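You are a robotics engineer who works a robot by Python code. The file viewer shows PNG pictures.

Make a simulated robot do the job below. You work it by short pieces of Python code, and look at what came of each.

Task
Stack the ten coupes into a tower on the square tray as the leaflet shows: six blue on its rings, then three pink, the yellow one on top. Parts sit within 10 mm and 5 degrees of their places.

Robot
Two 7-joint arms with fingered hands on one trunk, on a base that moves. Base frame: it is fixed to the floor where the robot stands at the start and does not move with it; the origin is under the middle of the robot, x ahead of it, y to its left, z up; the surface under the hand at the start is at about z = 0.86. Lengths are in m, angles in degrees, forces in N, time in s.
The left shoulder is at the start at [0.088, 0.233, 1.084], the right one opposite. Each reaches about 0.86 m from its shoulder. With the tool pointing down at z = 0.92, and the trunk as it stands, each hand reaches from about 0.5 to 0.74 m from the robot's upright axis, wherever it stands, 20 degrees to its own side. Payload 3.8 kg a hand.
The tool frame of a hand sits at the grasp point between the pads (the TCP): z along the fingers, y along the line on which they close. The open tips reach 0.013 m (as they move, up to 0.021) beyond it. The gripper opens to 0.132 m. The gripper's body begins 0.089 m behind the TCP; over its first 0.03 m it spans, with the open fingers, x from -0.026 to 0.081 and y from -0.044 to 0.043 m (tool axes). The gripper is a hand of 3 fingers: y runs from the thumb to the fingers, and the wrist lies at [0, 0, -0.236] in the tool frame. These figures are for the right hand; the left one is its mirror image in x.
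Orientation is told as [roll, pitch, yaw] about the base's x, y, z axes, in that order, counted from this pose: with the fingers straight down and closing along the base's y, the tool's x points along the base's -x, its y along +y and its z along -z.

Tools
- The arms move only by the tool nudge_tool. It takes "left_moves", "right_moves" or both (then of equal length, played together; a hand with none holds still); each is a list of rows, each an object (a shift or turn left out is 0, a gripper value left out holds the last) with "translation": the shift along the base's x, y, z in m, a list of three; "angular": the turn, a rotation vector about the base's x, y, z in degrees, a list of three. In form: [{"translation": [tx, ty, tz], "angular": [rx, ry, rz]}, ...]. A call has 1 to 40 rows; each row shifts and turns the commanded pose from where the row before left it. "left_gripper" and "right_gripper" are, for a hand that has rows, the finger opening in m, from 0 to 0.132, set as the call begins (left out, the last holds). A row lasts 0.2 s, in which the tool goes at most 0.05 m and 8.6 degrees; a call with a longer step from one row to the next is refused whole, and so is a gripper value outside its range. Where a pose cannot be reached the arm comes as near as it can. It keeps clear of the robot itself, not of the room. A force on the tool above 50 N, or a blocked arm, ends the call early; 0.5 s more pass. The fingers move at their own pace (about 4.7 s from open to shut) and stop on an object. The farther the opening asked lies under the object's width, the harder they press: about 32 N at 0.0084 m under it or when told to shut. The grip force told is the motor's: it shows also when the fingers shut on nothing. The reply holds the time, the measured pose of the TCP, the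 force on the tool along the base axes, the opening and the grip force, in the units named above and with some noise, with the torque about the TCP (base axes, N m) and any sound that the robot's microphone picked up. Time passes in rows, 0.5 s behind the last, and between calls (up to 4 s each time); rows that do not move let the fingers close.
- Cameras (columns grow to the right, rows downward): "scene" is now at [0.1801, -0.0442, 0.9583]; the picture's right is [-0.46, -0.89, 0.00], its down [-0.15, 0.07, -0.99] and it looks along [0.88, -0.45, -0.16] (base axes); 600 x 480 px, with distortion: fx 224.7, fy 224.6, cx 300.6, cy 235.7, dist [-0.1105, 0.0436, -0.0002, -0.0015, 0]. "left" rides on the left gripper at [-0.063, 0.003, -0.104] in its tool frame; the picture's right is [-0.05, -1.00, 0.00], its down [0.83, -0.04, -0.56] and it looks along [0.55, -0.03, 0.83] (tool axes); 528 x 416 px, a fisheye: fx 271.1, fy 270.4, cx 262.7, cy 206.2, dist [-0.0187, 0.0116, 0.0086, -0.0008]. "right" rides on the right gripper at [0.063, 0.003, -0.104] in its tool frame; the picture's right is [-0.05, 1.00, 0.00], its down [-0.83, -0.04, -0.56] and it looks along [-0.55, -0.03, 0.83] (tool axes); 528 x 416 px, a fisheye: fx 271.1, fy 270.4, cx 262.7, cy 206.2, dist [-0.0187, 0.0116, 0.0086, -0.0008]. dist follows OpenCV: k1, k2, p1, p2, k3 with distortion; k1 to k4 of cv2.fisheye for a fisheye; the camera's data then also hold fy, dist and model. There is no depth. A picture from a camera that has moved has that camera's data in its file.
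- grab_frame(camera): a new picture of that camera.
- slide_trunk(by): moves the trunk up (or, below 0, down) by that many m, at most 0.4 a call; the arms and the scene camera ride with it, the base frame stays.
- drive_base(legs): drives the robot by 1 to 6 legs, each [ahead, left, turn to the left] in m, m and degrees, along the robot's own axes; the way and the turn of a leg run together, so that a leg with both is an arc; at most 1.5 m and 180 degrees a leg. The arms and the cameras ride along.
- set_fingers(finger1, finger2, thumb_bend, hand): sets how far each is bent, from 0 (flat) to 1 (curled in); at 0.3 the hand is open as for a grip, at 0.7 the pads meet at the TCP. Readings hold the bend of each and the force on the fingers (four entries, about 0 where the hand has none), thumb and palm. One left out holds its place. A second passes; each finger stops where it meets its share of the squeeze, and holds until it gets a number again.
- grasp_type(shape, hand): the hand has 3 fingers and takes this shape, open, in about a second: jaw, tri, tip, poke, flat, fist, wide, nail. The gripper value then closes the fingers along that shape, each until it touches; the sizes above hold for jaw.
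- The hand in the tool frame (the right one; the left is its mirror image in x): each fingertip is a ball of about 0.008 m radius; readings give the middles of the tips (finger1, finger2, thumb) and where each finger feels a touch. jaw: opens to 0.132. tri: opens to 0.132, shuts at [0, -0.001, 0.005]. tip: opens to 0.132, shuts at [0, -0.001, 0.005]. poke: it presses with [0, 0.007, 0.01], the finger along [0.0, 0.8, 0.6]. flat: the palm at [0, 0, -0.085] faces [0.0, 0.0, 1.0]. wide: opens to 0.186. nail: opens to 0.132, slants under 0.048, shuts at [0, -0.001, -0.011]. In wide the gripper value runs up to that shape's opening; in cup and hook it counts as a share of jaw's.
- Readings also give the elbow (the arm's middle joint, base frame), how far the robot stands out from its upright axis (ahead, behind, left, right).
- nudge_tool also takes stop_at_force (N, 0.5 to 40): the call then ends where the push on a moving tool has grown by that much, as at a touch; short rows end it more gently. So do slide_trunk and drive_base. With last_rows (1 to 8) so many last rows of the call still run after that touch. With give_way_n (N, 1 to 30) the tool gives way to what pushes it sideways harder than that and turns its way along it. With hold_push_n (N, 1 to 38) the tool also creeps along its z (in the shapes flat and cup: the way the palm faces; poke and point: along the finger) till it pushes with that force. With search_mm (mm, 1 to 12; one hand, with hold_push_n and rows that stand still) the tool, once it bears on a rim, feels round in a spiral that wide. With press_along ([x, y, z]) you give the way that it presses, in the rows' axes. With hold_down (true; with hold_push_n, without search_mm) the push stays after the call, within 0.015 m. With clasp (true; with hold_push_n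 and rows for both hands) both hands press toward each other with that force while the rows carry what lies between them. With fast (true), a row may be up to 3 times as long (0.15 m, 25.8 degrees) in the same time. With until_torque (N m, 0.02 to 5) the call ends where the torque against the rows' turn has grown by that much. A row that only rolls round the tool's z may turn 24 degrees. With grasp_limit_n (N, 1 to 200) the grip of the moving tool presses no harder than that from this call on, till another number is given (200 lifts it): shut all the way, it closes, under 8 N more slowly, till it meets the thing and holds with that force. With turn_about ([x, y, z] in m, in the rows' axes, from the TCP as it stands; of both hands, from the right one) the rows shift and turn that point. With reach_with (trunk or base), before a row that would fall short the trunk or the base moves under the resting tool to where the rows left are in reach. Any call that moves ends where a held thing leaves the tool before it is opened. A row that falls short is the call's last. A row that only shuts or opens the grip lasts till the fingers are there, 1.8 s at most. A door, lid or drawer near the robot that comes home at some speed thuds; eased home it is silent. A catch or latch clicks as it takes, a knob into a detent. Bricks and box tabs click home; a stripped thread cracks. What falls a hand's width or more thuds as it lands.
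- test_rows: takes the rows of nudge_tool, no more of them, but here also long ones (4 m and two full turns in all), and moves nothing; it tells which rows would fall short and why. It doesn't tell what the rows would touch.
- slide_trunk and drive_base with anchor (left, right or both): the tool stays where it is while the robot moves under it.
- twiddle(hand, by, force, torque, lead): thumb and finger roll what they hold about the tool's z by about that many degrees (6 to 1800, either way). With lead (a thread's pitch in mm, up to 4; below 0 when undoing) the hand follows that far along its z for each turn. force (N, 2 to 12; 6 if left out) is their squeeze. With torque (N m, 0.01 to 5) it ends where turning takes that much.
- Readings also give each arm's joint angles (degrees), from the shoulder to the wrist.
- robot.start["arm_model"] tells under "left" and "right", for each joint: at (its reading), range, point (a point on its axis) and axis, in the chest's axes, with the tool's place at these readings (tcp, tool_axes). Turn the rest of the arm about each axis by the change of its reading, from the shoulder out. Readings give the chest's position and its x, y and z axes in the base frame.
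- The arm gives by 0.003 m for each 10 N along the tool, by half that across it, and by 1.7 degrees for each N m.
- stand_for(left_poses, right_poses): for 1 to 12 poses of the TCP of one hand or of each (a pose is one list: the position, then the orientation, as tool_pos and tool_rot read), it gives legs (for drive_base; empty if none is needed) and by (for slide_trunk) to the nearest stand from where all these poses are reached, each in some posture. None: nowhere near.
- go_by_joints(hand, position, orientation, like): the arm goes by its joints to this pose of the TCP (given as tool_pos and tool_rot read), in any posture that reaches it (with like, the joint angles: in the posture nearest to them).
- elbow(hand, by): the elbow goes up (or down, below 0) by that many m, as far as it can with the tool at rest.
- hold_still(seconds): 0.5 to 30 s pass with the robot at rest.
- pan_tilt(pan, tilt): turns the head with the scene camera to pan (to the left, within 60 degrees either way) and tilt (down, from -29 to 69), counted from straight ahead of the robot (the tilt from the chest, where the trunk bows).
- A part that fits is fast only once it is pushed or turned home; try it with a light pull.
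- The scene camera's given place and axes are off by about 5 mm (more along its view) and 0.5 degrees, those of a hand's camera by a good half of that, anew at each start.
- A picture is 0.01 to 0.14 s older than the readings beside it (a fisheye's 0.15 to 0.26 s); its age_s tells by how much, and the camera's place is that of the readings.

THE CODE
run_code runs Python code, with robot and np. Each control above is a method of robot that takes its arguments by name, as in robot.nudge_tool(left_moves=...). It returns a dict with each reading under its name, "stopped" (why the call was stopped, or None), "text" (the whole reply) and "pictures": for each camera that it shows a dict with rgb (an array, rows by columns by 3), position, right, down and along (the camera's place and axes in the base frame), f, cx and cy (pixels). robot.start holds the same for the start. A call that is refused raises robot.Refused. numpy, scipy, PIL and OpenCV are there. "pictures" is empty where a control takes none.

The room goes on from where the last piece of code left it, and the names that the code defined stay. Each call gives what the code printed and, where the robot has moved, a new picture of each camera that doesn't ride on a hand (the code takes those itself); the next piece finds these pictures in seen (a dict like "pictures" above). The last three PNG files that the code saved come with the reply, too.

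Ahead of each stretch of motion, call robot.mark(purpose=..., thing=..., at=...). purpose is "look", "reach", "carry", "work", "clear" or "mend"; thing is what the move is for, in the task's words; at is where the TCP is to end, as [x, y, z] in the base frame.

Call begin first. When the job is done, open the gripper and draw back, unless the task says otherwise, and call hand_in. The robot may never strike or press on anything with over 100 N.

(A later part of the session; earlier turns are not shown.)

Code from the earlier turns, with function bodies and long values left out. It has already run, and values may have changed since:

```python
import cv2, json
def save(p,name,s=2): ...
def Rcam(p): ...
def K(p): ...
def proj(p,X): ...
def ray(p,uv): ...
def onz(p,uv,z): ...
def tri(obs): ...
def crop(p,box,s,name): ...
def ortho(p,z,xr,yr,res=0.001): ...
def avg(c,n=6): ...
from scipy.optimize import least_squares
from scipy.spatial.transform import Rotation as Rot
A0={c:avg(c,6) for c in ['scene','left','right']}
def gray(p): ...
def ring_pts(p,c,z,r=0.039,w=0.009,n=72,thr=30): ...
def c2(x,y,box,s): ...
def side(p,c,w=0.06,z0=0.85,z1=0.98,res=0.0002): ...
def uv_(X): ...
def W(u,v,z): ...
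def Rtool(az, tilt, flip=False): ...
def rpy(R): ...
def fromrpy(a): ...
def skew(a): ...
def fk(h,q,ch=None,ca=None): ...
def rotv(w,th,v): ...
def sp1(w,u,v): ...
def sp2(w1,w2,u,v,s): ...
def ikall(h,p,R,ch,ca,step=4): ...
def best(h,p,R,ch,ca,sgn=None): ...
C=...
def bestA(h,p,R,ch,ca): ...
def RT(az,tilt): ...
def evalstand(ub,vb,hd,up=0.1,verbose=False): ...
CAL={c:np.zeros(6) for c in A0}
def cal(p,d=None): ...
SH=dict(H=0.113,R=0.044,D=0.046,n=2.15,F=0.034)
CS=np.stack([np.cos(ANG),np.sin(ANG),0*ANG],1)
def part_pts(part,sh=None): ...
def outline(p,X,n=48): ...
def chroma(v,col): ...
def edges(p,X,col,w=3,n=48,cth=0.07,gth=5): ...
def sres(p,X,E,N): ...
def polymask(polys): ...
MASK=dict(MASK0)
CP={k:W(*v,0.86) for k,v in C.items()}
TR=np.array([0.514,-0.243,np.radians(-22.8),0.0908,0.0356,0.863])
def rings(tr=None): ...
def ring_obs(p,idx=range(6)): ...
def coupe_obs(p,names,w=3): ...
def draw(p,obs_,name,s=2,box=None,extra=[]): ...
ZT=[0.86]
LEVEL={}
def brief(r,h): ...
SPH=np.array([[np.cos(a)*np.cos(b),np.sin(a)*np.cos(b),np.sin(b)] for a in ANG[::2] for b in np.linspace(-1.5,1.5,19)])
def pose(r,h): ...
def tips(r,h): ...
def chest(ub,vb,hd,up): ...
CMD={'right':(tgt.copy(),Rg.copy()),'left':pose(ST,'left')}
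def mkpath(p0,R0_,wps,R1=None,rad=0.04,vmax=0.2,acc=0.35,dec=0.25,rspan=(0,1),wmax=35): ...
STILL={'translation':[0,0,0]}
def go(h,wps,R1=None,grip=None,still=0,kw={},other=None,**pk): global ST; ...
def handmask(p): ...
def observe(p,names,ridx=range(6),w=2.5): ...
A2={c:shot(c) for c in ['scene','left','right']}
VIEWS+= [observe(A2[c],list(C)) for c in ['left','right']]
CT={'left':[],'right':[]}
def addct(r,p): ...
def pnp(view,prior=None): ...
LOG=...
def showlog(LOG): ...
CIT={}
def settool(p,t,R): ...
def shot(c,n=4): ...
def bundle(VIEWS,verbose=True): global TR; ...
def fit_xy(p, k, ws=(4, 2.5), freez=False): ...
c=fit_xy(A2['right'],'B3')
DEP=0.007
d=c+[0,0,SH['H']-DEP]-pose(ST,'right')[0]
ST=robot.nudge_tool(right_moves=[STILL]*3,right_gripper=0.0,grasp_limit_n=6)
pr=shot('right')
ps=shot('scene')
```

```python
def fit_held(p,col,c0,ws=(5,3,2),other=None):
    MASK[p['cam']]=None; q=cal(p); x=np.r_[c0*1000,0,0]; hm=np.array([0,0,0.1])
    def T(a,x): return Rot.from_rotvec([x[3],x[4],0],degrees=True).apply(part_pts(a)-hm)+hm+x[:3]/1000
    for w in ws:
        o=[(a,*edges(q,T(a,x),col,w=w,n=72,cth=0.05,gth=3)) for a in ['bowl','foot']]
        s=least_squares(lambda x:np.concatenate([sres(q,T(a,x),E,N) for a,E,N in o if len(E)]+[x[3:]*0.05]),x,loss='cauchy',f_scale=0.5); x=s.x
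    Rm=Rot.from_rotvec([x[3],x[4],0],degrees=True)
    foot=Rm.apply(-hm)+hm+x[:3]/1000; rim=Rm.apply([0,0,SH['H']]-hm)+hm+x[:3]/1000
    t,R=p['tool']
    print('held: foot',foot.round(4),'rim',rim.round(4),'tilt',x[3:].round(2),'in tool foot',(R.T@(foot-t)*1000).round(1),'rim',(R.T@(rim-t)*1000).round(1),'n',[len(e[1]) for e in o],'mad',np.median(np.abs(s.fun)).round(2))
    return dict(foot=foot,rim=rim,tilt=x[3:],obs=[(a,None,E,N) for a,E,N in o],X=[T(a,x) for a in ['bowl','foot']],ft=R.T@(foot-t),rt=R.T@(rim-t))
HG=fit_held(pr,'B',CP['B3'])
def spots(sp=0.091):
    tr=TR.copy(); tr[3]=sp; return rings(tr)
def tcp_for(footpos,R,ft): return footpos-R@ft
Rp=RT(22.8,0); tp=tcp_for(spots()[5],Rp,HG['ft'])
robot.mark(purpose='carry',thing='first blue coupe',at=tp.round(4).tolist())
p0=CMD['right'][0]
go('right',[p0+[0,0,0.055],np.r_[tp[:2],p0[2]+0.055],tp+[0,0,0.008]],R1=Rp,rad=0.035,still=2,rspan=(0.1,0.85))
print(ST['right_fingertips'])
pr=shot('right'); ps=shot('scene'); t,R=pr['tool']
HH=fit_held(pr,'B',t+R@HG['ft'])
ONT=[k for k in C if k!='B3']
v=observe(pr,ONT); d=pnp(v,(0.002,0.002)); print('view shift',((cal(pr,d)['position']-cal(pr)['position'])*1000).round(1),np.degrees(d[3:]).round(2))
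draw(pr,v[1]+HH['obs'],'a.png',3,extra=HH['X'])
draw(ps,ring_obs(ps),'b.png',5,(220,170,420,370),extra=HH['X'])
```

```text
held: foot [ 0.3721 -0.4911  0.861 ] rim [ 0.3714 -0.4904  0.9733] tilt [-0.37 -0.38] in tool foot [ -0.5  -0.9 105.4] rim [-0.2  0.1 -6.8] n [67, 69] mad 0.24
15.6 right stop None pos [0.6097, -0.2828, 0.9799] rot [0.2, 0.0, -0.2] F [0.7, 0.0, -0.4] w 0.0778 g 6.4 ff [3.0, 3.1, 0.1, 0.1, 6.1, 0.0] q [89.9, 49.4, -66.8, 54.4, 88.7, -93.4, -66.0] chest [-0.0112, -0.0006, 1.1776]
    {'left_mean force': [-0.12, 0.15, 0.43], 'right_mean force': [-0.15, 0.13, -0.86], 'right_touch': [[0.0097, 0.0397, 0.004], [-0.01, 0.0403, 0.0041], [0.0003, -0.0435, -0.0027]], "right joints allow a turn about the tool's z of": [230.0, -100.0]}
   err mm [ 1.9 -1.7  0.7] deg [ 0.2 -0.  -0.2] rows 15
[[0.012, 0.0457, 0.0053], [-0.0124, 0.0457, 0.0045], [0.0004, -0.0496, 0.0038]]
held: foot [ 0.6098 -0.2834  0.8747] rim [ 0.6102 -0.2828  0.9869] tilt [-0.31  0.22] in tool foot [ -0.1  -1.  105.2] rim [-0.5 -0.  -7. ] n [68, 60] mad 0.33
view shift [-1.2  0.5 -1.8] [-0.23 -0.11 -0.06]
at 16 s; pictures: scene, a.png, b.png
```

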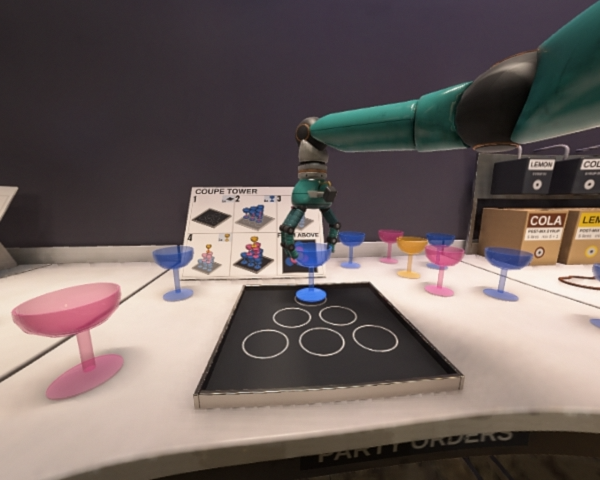

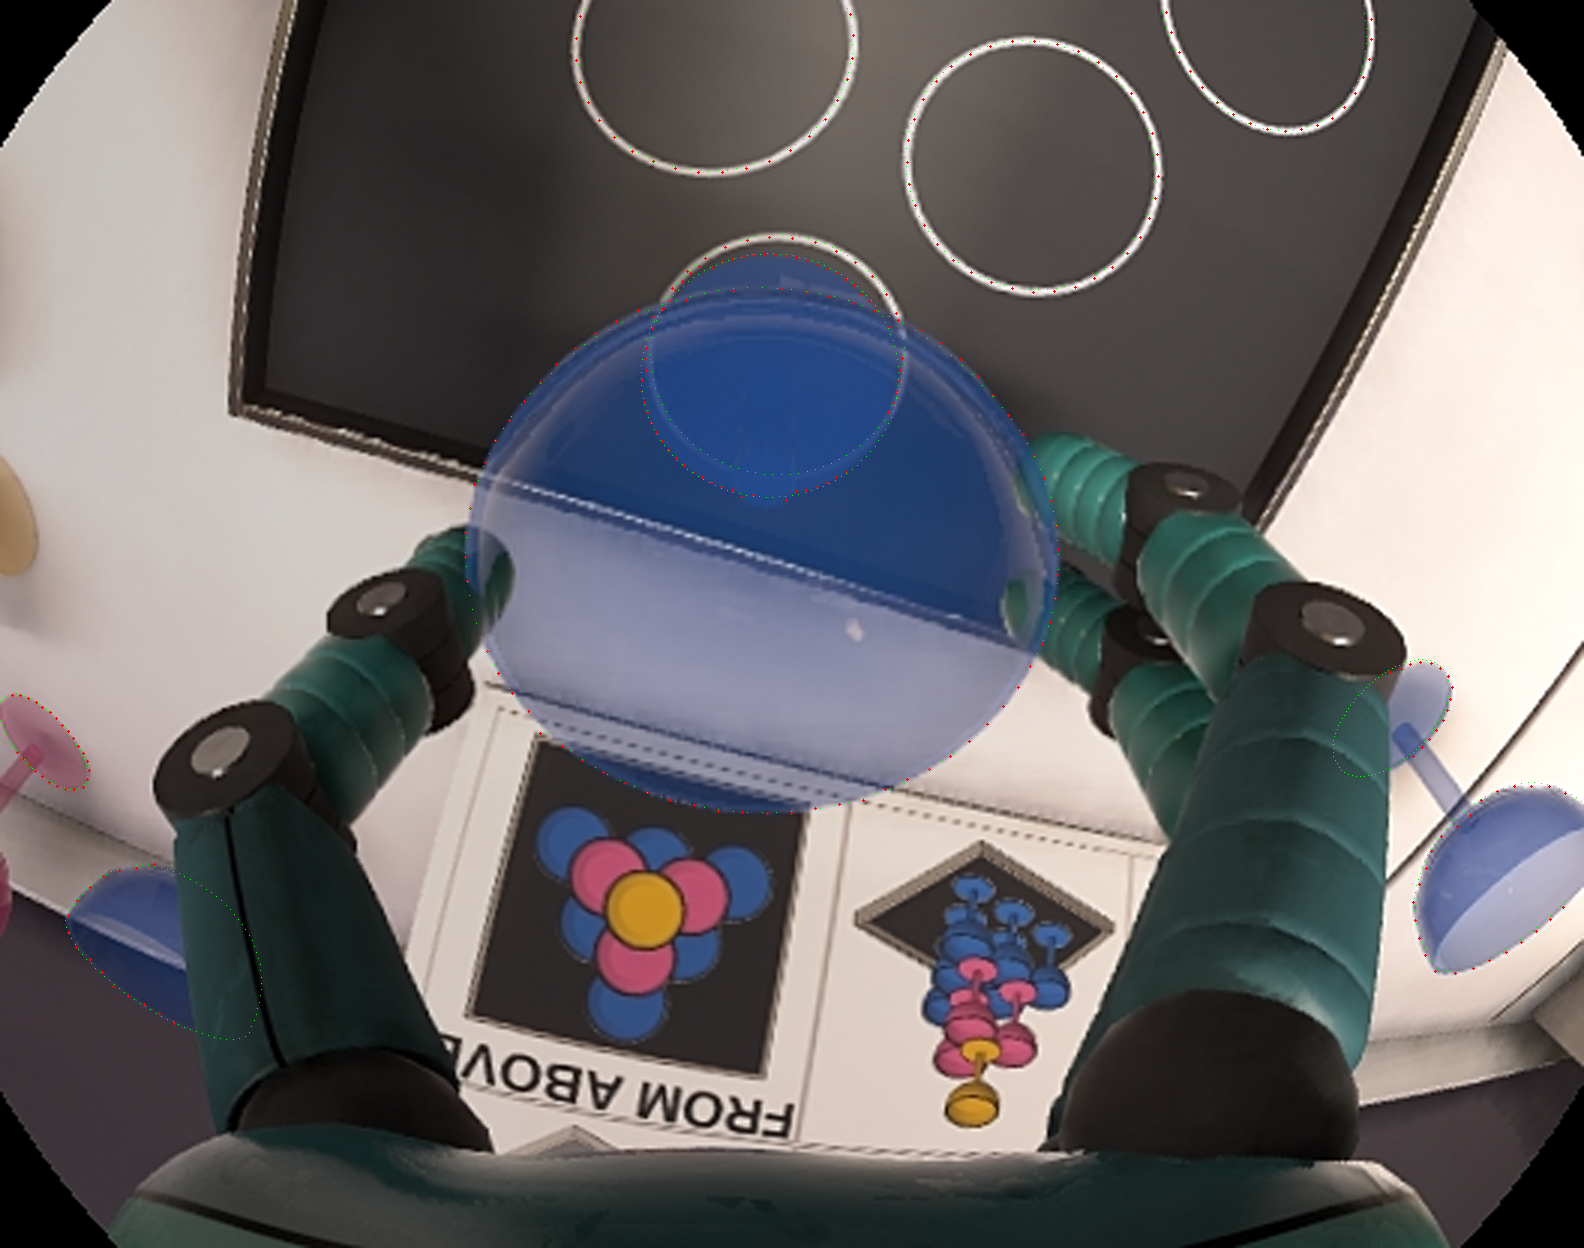

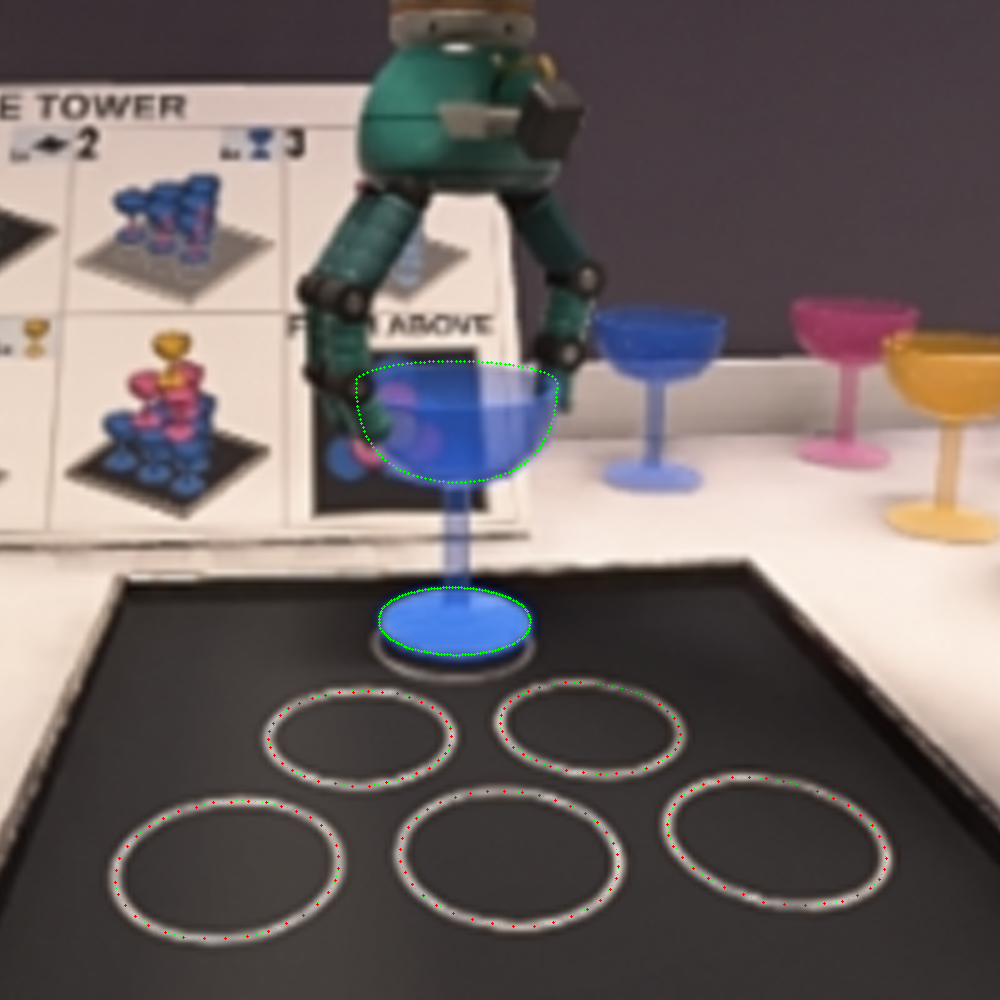

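```python
def corrected(p,d,X):
    a=cal(p);b=cal(p,d); return b['position']+Rcam(b)@(Rcam(a).T@(X-a['position']))
def setdown(h,delta,over=0.001,f=2.0):
    global ST
    dz=-delta[2]; n=max(2,int(np.ceil((dz-0.002)/0.003)))
    wl=np.zeros(n); wl[:2]=0.5
    rows=[{'translation':[delta[0]*wl[i],delta[1]*wl[i],-(dz-0.002)/n]} for i in range(n)]
    m=int(np.ceil((0.002+over)/0.0008)); rows+=[{'translation':[0,0,-(0.002+over)/m]}]*m+[STILL]*2
    t0=pose(ST,h)[0]
    ST=robot.nudge_tool(**{h+'_moves':rows},stop_at_force=f); brief(ST,h)
    mv=pose(ST,h)[0]-t0; print('   moved',(mv*1000).round(1),'asked',(delta*1000).round(1))
    CMD[h]=(CMD[h][0]+(mv if ST['stopped'] else delta-[0,0,over]),CMD[h][1])
fw=corrected(pr,d,HH['foot']); delta=spots()[5]-fw; print(fw,delta)
setdown('right',delta)
pr=shot('right'); ps=shot('scene'); t,R=pr['tool']
HH=fit_held(pr,'B',t+R@HG['ft'])
v=observe(pr,ONT); d=pnp(v,(0.002,0.002)); print((corrected(pr,d,HH['foot'])-spots()[5])*1000)
draw(pr,[],'a.png',4,(130,40,390,290))
```

```text
[ 0.60938967 -0.2835063   0.873142  ] [-0.00112015  0.00157417 -0.00729718]
17.6 right stop stopped in row 7 (right hand): the force on the tool changed by as much as was asked; the commanded pose now lies on the row's line, as far along as the tool got pos [0.6059, -0.2802, 0.9726] rot [0.3, 0.0, -0.2] F [0.0, 0.7, 0.9] w 0.0775 g 6.0 ff [3.1, 3.1, 0.0, 0.0, 6.3, 0.0] q [89.8, 50.0, -68.9, 56.0, 90.1, -91.8, -65.0] chest [-0.0113, -0.0005, 1.1776]
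    {'right_touch': [[0.0099, 0.0393, 0.0043], [-0.0098, 0.0408, 0.0042], [0.0013, -0.0436, -0.0034]], "right joints allow a turn about the tool's z of": [230.0, -100.0], 'stopped in row 7 (right hand)': "the force on the tool changed by as much as was asked; the commanded pose now lies on the row's line, as far along as the tool got"}
   moved [-3.8  2.6 -7.3] asked [-1.1  1.6 -7.3]
held: foot [ 0.6061 -0.2808  0.8675] rim [ 0.6064 -0.2802  0.9797] tilt [-0.33  0.11] in tool foot [ -0.2  -1.2 105.1] rim [-0.5  0.1 -7.1] n [71, 69] mad 0.38
[-1.59782822  0.44370268  0.3047862 ]
at 18 s; pictures: scene, a.png
```

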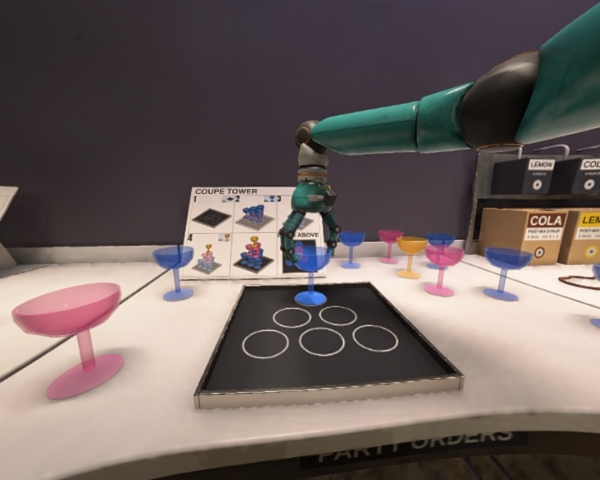

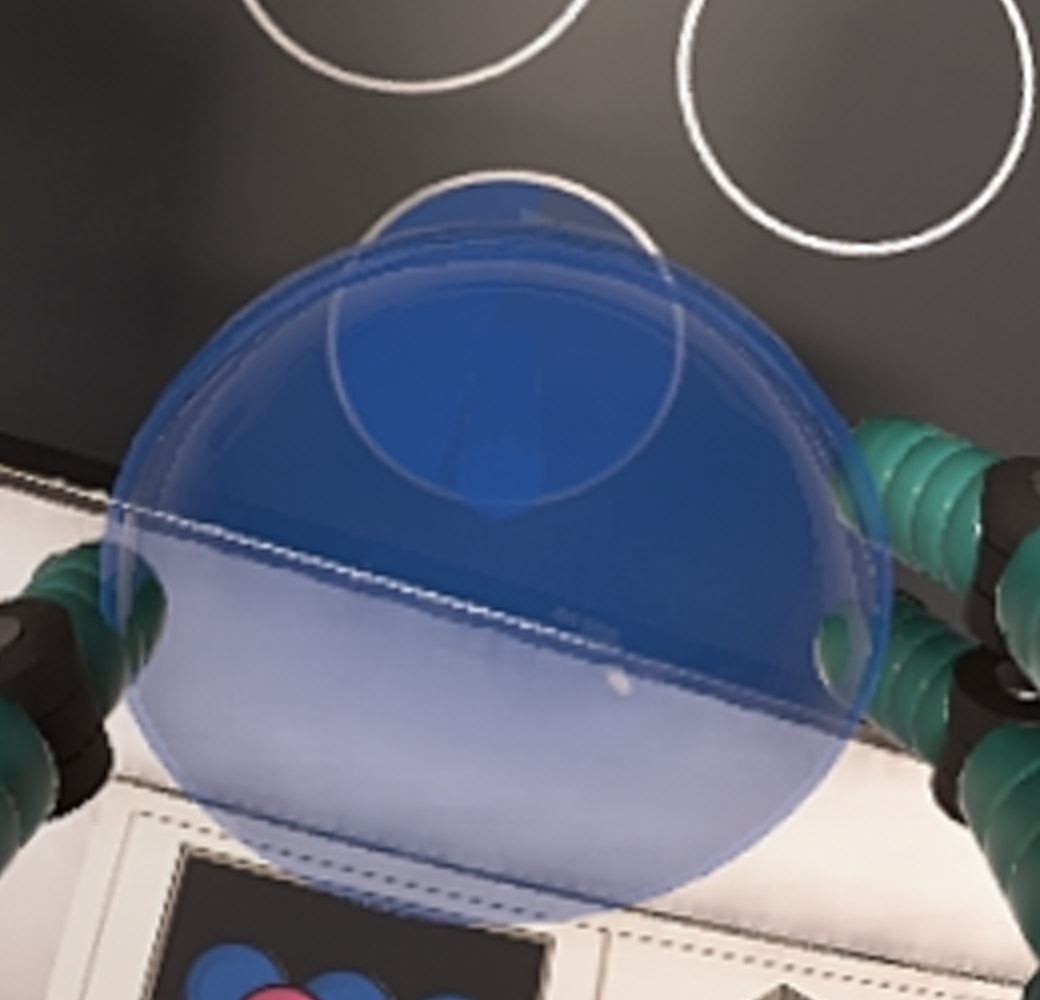

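```python
CMD['right']=(CMD['right'][0]+[0.0027,-0.001,0],CMD['right'][1])
def setdown(h,delta,over=0.001,f=2.0):
    global ST
    dz=-delta[2]; n=max(2,int(np.ceil((dz-0.002)/0.004)))
    wl=np.zeros(n); wl[:2]=0.5
    rows=[{'translation':[delta[0]*wl[i],delta[1]*wl[i],-(dz-0.002)/n]} for i in range(n)]
    m=int(np.ceil((0.002+over)/0.0008)); rows+=[{'translation':[0,0,-(0.002+over)/m]}]*m+[STILL]*2
    t0=pose(ST,h)[0]
    ST=robot.nudge_tool(**{h+'_moves':rows},stop_at_force=f); brief(ST,h)
    mv=pose(ST,h)[0]-t0; print('   moved',(mv*1000).round(1),'asked',(delta*1000).round(1))
    CMD[h]=(CMD[h][0]+(np.r_[delta[:2],mv[2]] if ST['stopped'] else delta-[0,0,over]),CMD[h][1])
def brief(r,h):
    print(r['t'],h,'STOP '+r['stopped'][:70] if r['stopped'] else '','pos',r[h+'_tool_pos'],'rot',r[h+'_tool_rot'],'F',r.get(h+'_mean force',r[h+'_force']),'w',r[h+'_gripper_width'],'ff',r[h+'_finger forces'],'q',r[h+'_joint angles'],'chest',r['chest position'])
    ex=[k for k in r if k not in robot.start and k!='pictures' and 'allow' not in k and 'mean' not in k and 'stopped' not in k]
    if ex: print('   ',{k:r[k] for k in ex})
def release(h,name,w=0.102):
    global ST
    robot.mark(purpose='clear',thing=name,at=(CMD[h][0]+[0,0,0.06]).round(4).tolist())
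    ST=robot.nudge_tool(**{h+'_moves':[STILL],h+'_gripper':w}); brief(ST,h)
    assert ST[h+'_gripper_width']>w-0.007 and max(ST[h+'_finger forces'])<0.6
release('right','first blue coupe')
g=CP['B5']+[0,0,SH['H']-DEP]; p0=CMD['right'][0]
robot.mark(purpose='reach',thing='second blue coupe',at=g.round(4).tolist())
go('right',[np.r_[p0[:2],1.06],[0.41,-0.55,1.06],np.r_[g[:2],1.06],g+[0,0,0.035]],R1=RT(-20,0),rad=[0.045,0.15,0.045],still=2,rspan=(0.1,0.9),vmax=0.24)
pr=shot('right'); ps=shot('scene')
CP['Br6']=rings()[5].copy(); LEVEL['Br6']=0
print(fit_xy(pr,'B5'),CP['B5']); print('R6 off',(fit_xy(ps,'Br6')-rings()[5])*1000)
draw(*observe(pr,ONT),'a.png',2)
draw(*observe(ps,['Br6']),'b.png',5,(220,170,420,370))
```

```text
18.9 right  pos [0.606, -0.2803, 0.9723] rot [0.2, 0.0, -0.2] F [-0.21, -0.1, 0.36] w 0.0999 ff [0.0, 0.1, 0.0, 0.1, 0.1, 0.0] q [89.8, 50.0, -68.9, 56.0, 90.1, -91.8, -65.0] chest [-0.0112, -0.0005, 1.1776]
23.3 right  pos [0.2442, -0.7279, 1.0011] rot [0.3, -0.3, -43.3] F [0.06, 0.23, -0.24] w 0.0999 ff [0.0, 0.0, 0.0, 0.0, 0.0, 0.0] q [64.8, 118.7, -83.9, 72.3, 121.0, -75.1, -81.4] chest [-0.011, -0.0005, 1.1774]
   err mm [ 0.5 -2.7  0.7] deg [ 0.01 -0.42 -0.5 ] rows 21
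[ 0.24434485 -0.72549156  0.86015318] [ 0.24373912 -0.72517596  0.86015318]
R6 off [-1.53768364  2.40309785  0.        ]
at 23 s; pictures: scene, a.png, b.png
```

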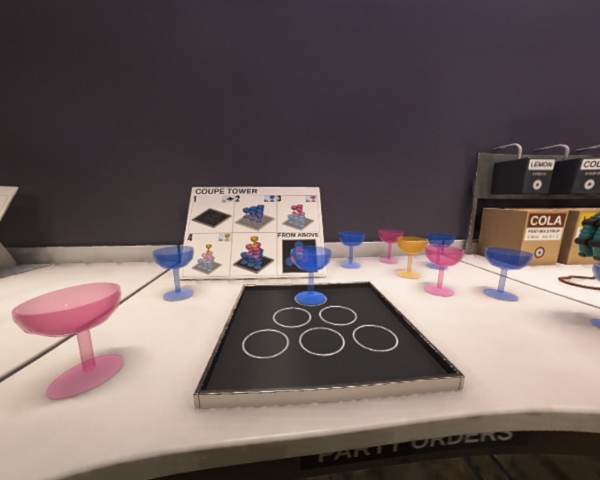

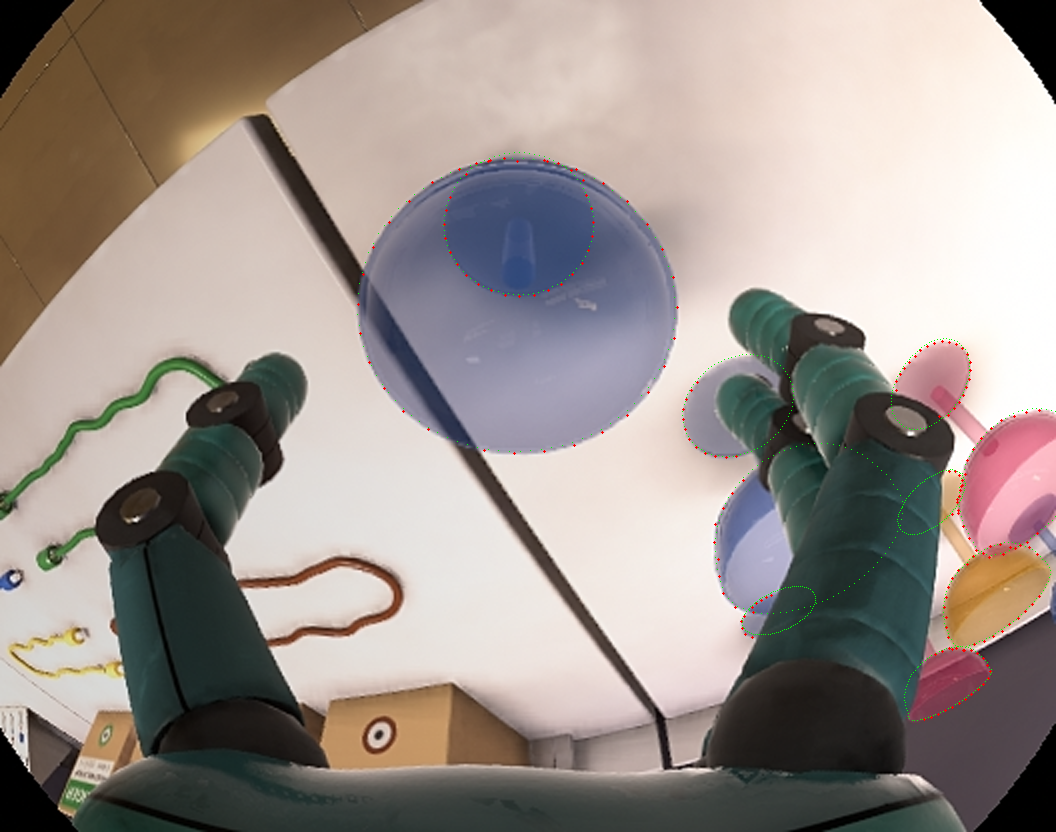

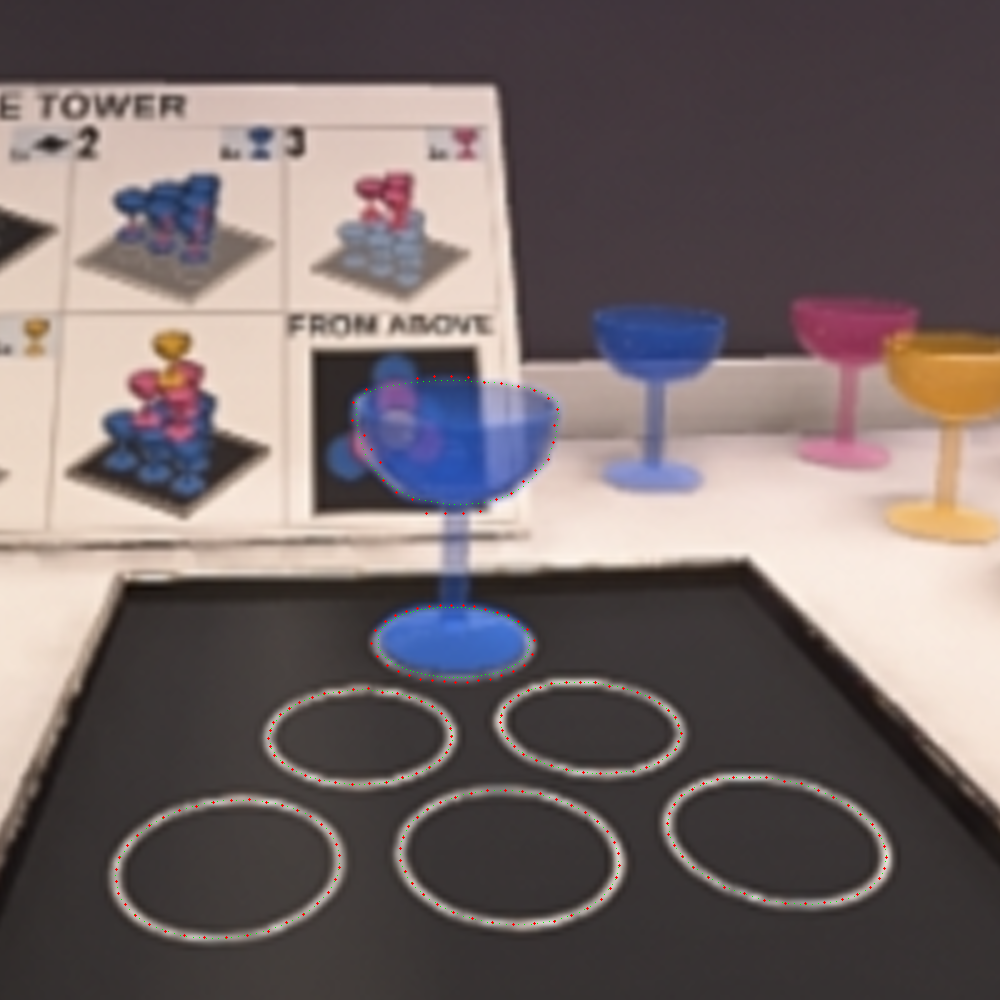

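```python
def grip(h,k,p,dep=0.007):
    global ST
    c=fit_xy(p,k); t,R=p['tool']
    zt=R[:,2]
    g=c+[0,0,SH['H']-dep-0.0045]-zt*0.0045
    d=g-t; print('down',d.round(4)); assert np.linalg.norm(d)<0.07
    go(h,[CMD[h][0]+d])
    ST=robot.nudge_tool(**{h+'_moves':[STILL]*2,h+'_gripper':0.0},grasp_limit_n=6); brief(ST,h)
    ff=ST[h+'_finger forces']
    pp=shot(h); Hh=fit_held(pp,k[0],c)
    assert 0.072<ST[h+'_gripper_width']<0.085 and ff[0]>1.2 and ff[1]>1.2 and ff[4]>4 and np.linalg.norm(Hh['tilt'])<2.5
    return Hh
PLACED=['Br6']
def hover(h,col,HG,names=None,ridx=range(6)):
    pr=shot(h); ps=shot('scene'); t,R=pr['tool']
    HH=fit_held(pr,col,t+R@HG['ft'])
    v=observe(pr,ONT if names is None else names,ridx,w=3); d=pnp(v,(0.002,0.002))
    print('view shift',((cal(pr,d)['position']-cal(pr)['position'])*1000).round(1),np.degrees(d[3:]).round(2),[(a,k,len(E)) for a,k,E,N in v[1]])
    HH['fw']=corrected(pr,d,HH['foot']); HH['rw']=corrected(pr,d,HH['rim']); HH['p']=pr; HH['d']=d; HH['ps']=ps
    draw(pr,v[1]+HH['obs'],'a.png',3,extra=HH['X']+[part_pts('bowl')+CP[k] for k in PLACED])
    c=proj(cal(ps),np.r_[TR[:2],0.97])[0].astype(int); b=(max(c[0]-150,0),max(c[1]-140,0),min(c[0]+150,600),min(c[1]+130,480))
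    draw(ps,[],'b.png',4,b,extra=HH['X'])
    return HH
HG=grip('right','B5',pr); ONT.remove('B5')
Rp=RT(5,0); tp=tcp_for(spots()[3],Rp,HG['ft']); away=spots()[3]-spots()[5]; away/=np.linalg.norm(away)
robot.mark(purpose='carry',thing='second blue coupe',at=tp.round(4).tolist())
p0=CMD['right'][0]; zc=p0[2]+0.055; hv=tp+away*0.004+[0,0,0.011]
go('right',[np.r_[p0[:2],zc],[0.455,-0.215,zc],np.r_[hv[:2],zc],hv],R1=Rp,rad=[0.035,0.15,0.035],still=2,rspan=(0.1,0.8),vmax=0.22)
HH=hover('right','B',HG); print((spots()[3]-HH['fw'])*1000)
```

```text
down [ 0.0001  0.0024 -0.0357]
24.4 right  pos [0.2445, -0.7224, 0.9657] rot [0.3, -0.2, -43.3] F [-0.8, -0.3, -0.1] w 0.0999 ff [0.1, 0.1, 0.0, 0.0, 0.0, 0.0] q [62.6, 117.4, -87.3, 74.4, 122.9, -68.9, -81.2] chest [-0.0109, -0.0005, 1.1774]
   err mm [0.6 0.4 1.1] deg [ 0.08 -0.35 -0.5 ] rows 4
26.2 right  pos [0.2437, -0.7235, 0.9661] rot [0.3, -0.3, -43.3] F [-0.08, -0.17, 0.02] w 0.0773 ff [2.9, 3.3, 0.0, 0.0, 6.0, 0.0] q [62.7, 117.5, -87.2, 74.4, 122.8, -68.9, -81.2] chest [-0.0109, -0.0005, 1.1774]
    {'right_touch': [[0.0103, 0.0394, 0.0038], [-0.0099, 0.0399, 0.0034], [-0.001, -0.0438, -0.0035]]}
held: foot [ 0.2444 -0.7246  0.8612] rim [ 0.2442 -0.7237  0.9734] tilt [-0.47 -0.08] in tool foot [ -0.7  -0.9 104.9] rim [-0.6  0.3 -7.3] n [67, 70] mad 0.34
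30.7 right  pos [0.5502, -0.2057, 0.9815] rot [0.3, -0.4, -18.0] F [0.0, 0.3, -0.92] w 0.0769 ff [3.0, 3.4, 0.1, 0.0, 5.9, 0.0] q [88.9, 52.9, -67.3, 78.6, 90.9, -92.6, -27.6] chest [-0.011, 0.0005, 1.1787]
    {'right_touch': [[0.0096, 0.0396, 0.0038], [-0.0098, 0.0403, 0.0046], [-0.0013, -0.0442, -0.0033]]}
   err mm [-0.4 -0.6 -0.3] deg [ 0.16 -0.47 -0.2 ] rows 22
held: foot [ 0.552  -0.2063  0.8765] rim [ 0.551  -0.2056  0.9887] tilt [-0.39 -0.52] in tool foot [ -1.2  -0.6 105. ] rim [-0.7  0.4 -7.2] n [68, 58] mad 0.49
view shift [-1.2 -0.4 -0.9] [ 0.07  0.02 -0.02] [('ring', 0, 27), ('ring', 1, 26), ('ring', 2, 32), ('ring', 3, 6), ('ring', 4, 26), ('bowl', 'Y', 20), ('foot', 'Y', 32), ('foot', 'B2', 10), ('bowl', 'P3', 23), ('bowl', 'B1', 22), ('foot', 'B1', 8)]
[ 2.87407137 -2.7262547  -9.69262402]
at 31 s; pictures: scene, a.png, b.png
```

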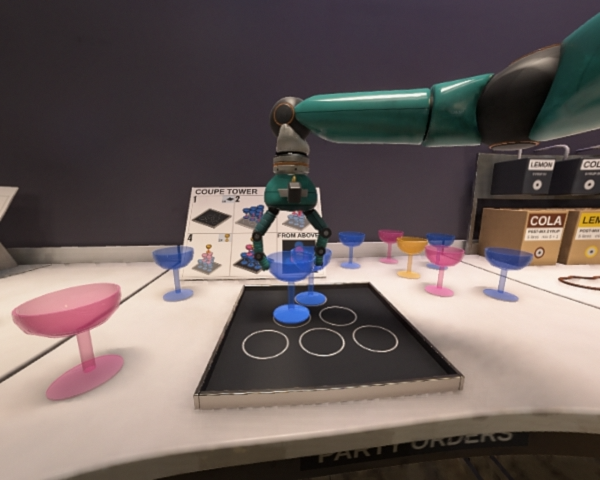

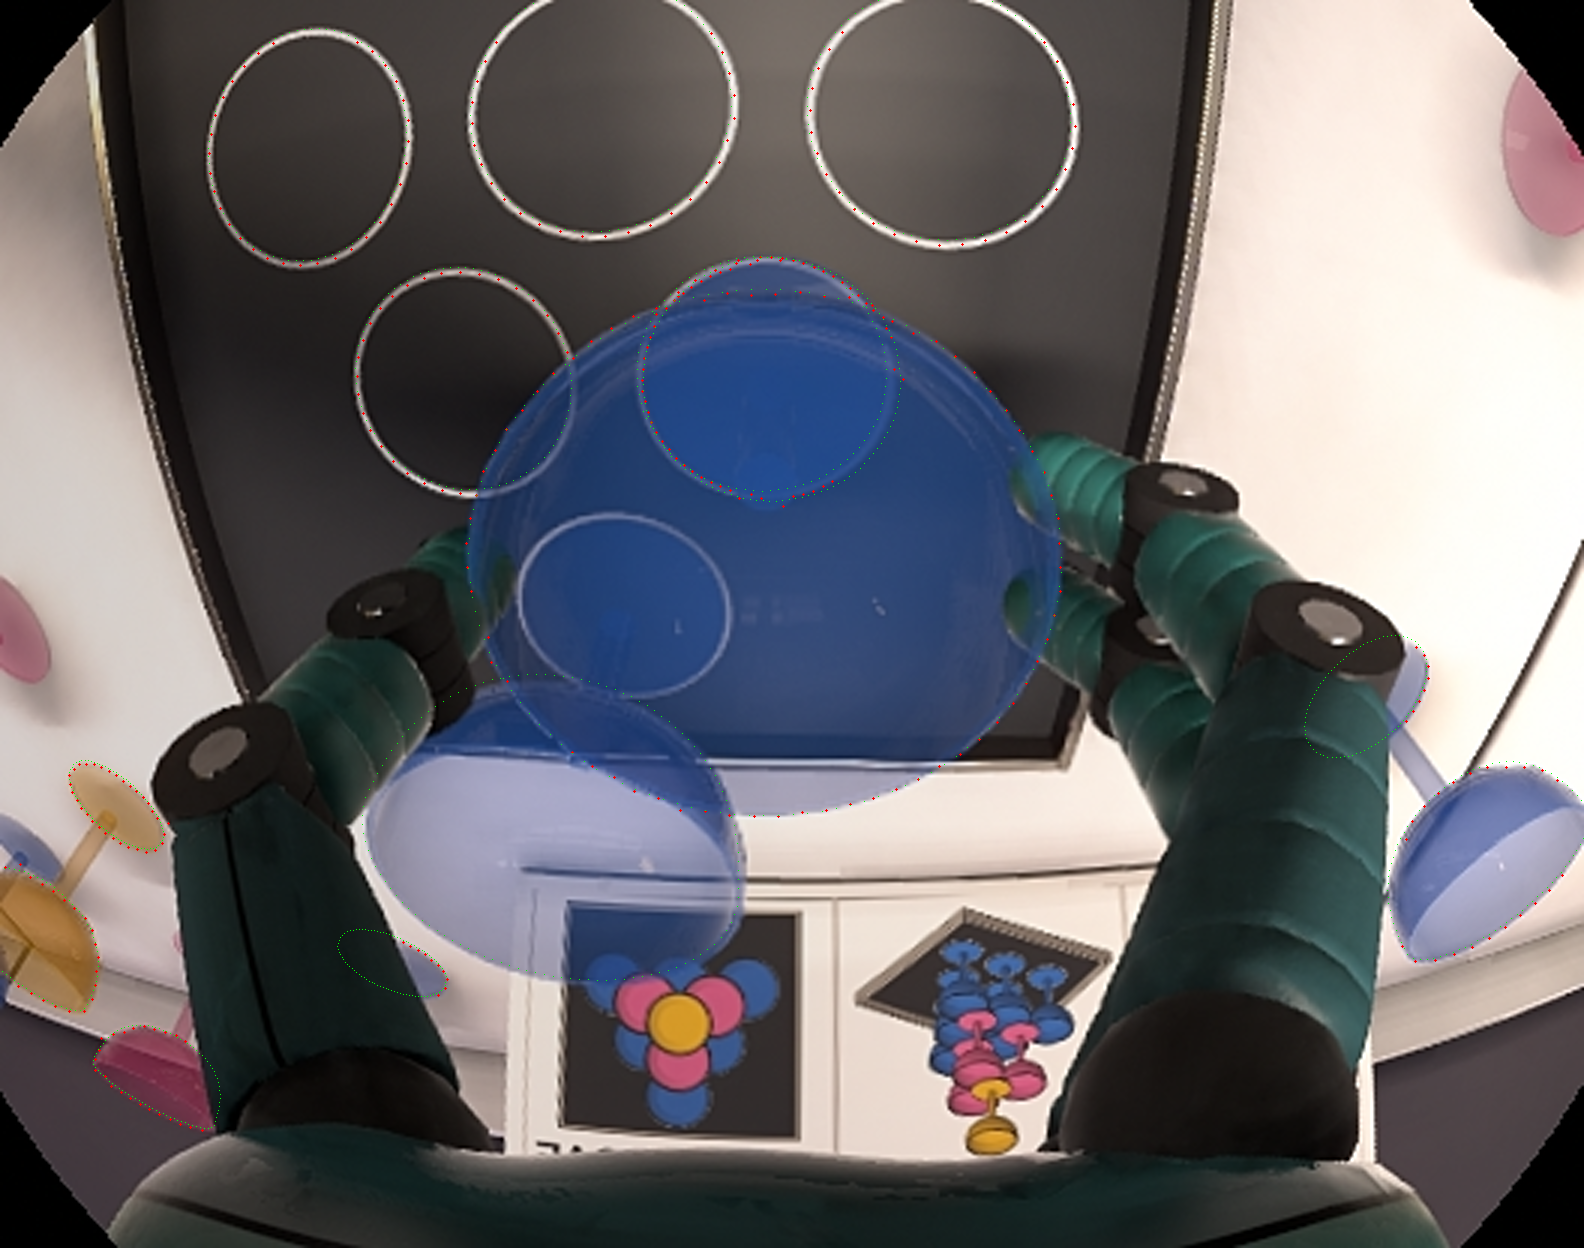

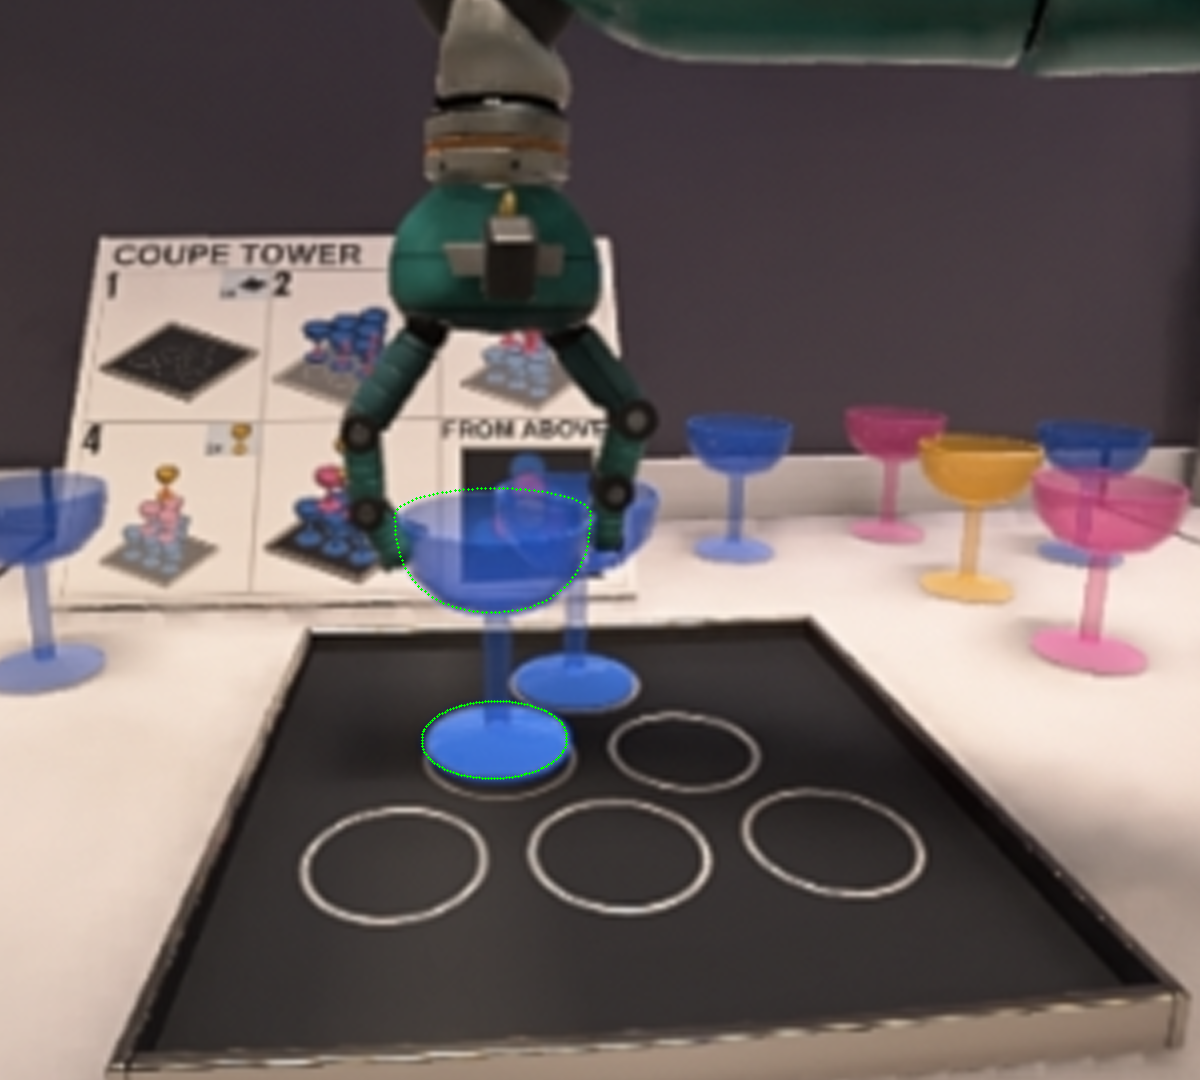

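```python
def terr(h): e=pose(ST,h)[0]-CMD[h][0]; e[2]=0; return 0.8*e
setdown('right',spots()[3]-HH['fw']+terr('right'))
HH=hover('right','B',HG); print((HH['fw']-spots()[3])*1000)
```

```text
32.9 right STOP stopped in row 8 (right hand): the force on the tool changed by as muc pos [0.5524, -0.2091, 0.9728] rot [0.3, -0.4, -18.0] F [0.43, -0.35, 1.25] w 0.0769 ff [2.9, 3.2, 0.0, 0.0, 6.1, 0.1] q [88.1, 52.4, -67.5, 77.5, 90.2, -91.8, -28.5] chest [-0.011, 0.0005, 1.1787]
    {'right_touch': [[0.0106, 0.039, 0.0037], [-0.01, 0.0403, 0.0038], [-0.0011, -0.0438, -0.0026]]}
   moved [ 2.2 -3.4 -8.7] asked [ 2.6 -3.2 -9.7]
held: foot [ 0.5522 -0.2098  0.8684] rim [ 0.5534 -0.2091  0.9806] tilt [-0.39  0.6 ] in tool foot [  0.7  -1.3 104.4] rim [-1.   0.4 -7.8] n [68, 72] mad 0.36
view shift [ 0.4  0.2 -1.7] [-0.    0.03  0.01] [('ring', 0, 26), ('ring', 1, 25), ('ring', 2, 30), ('ring', 3, 12), ('ring', 4, 27), ('bowl', 'Y', 18), ('foot', 'Y', 32), ('foot', 'B2', 7), ('bowl', 'P3', 24), ('bowl', 'B1', 25), ('foot', 'B1', 13)]
[-0.78241672 -0.24216035  0.81879889]
at 33 s; pictures: scene, a.png, b.png
```

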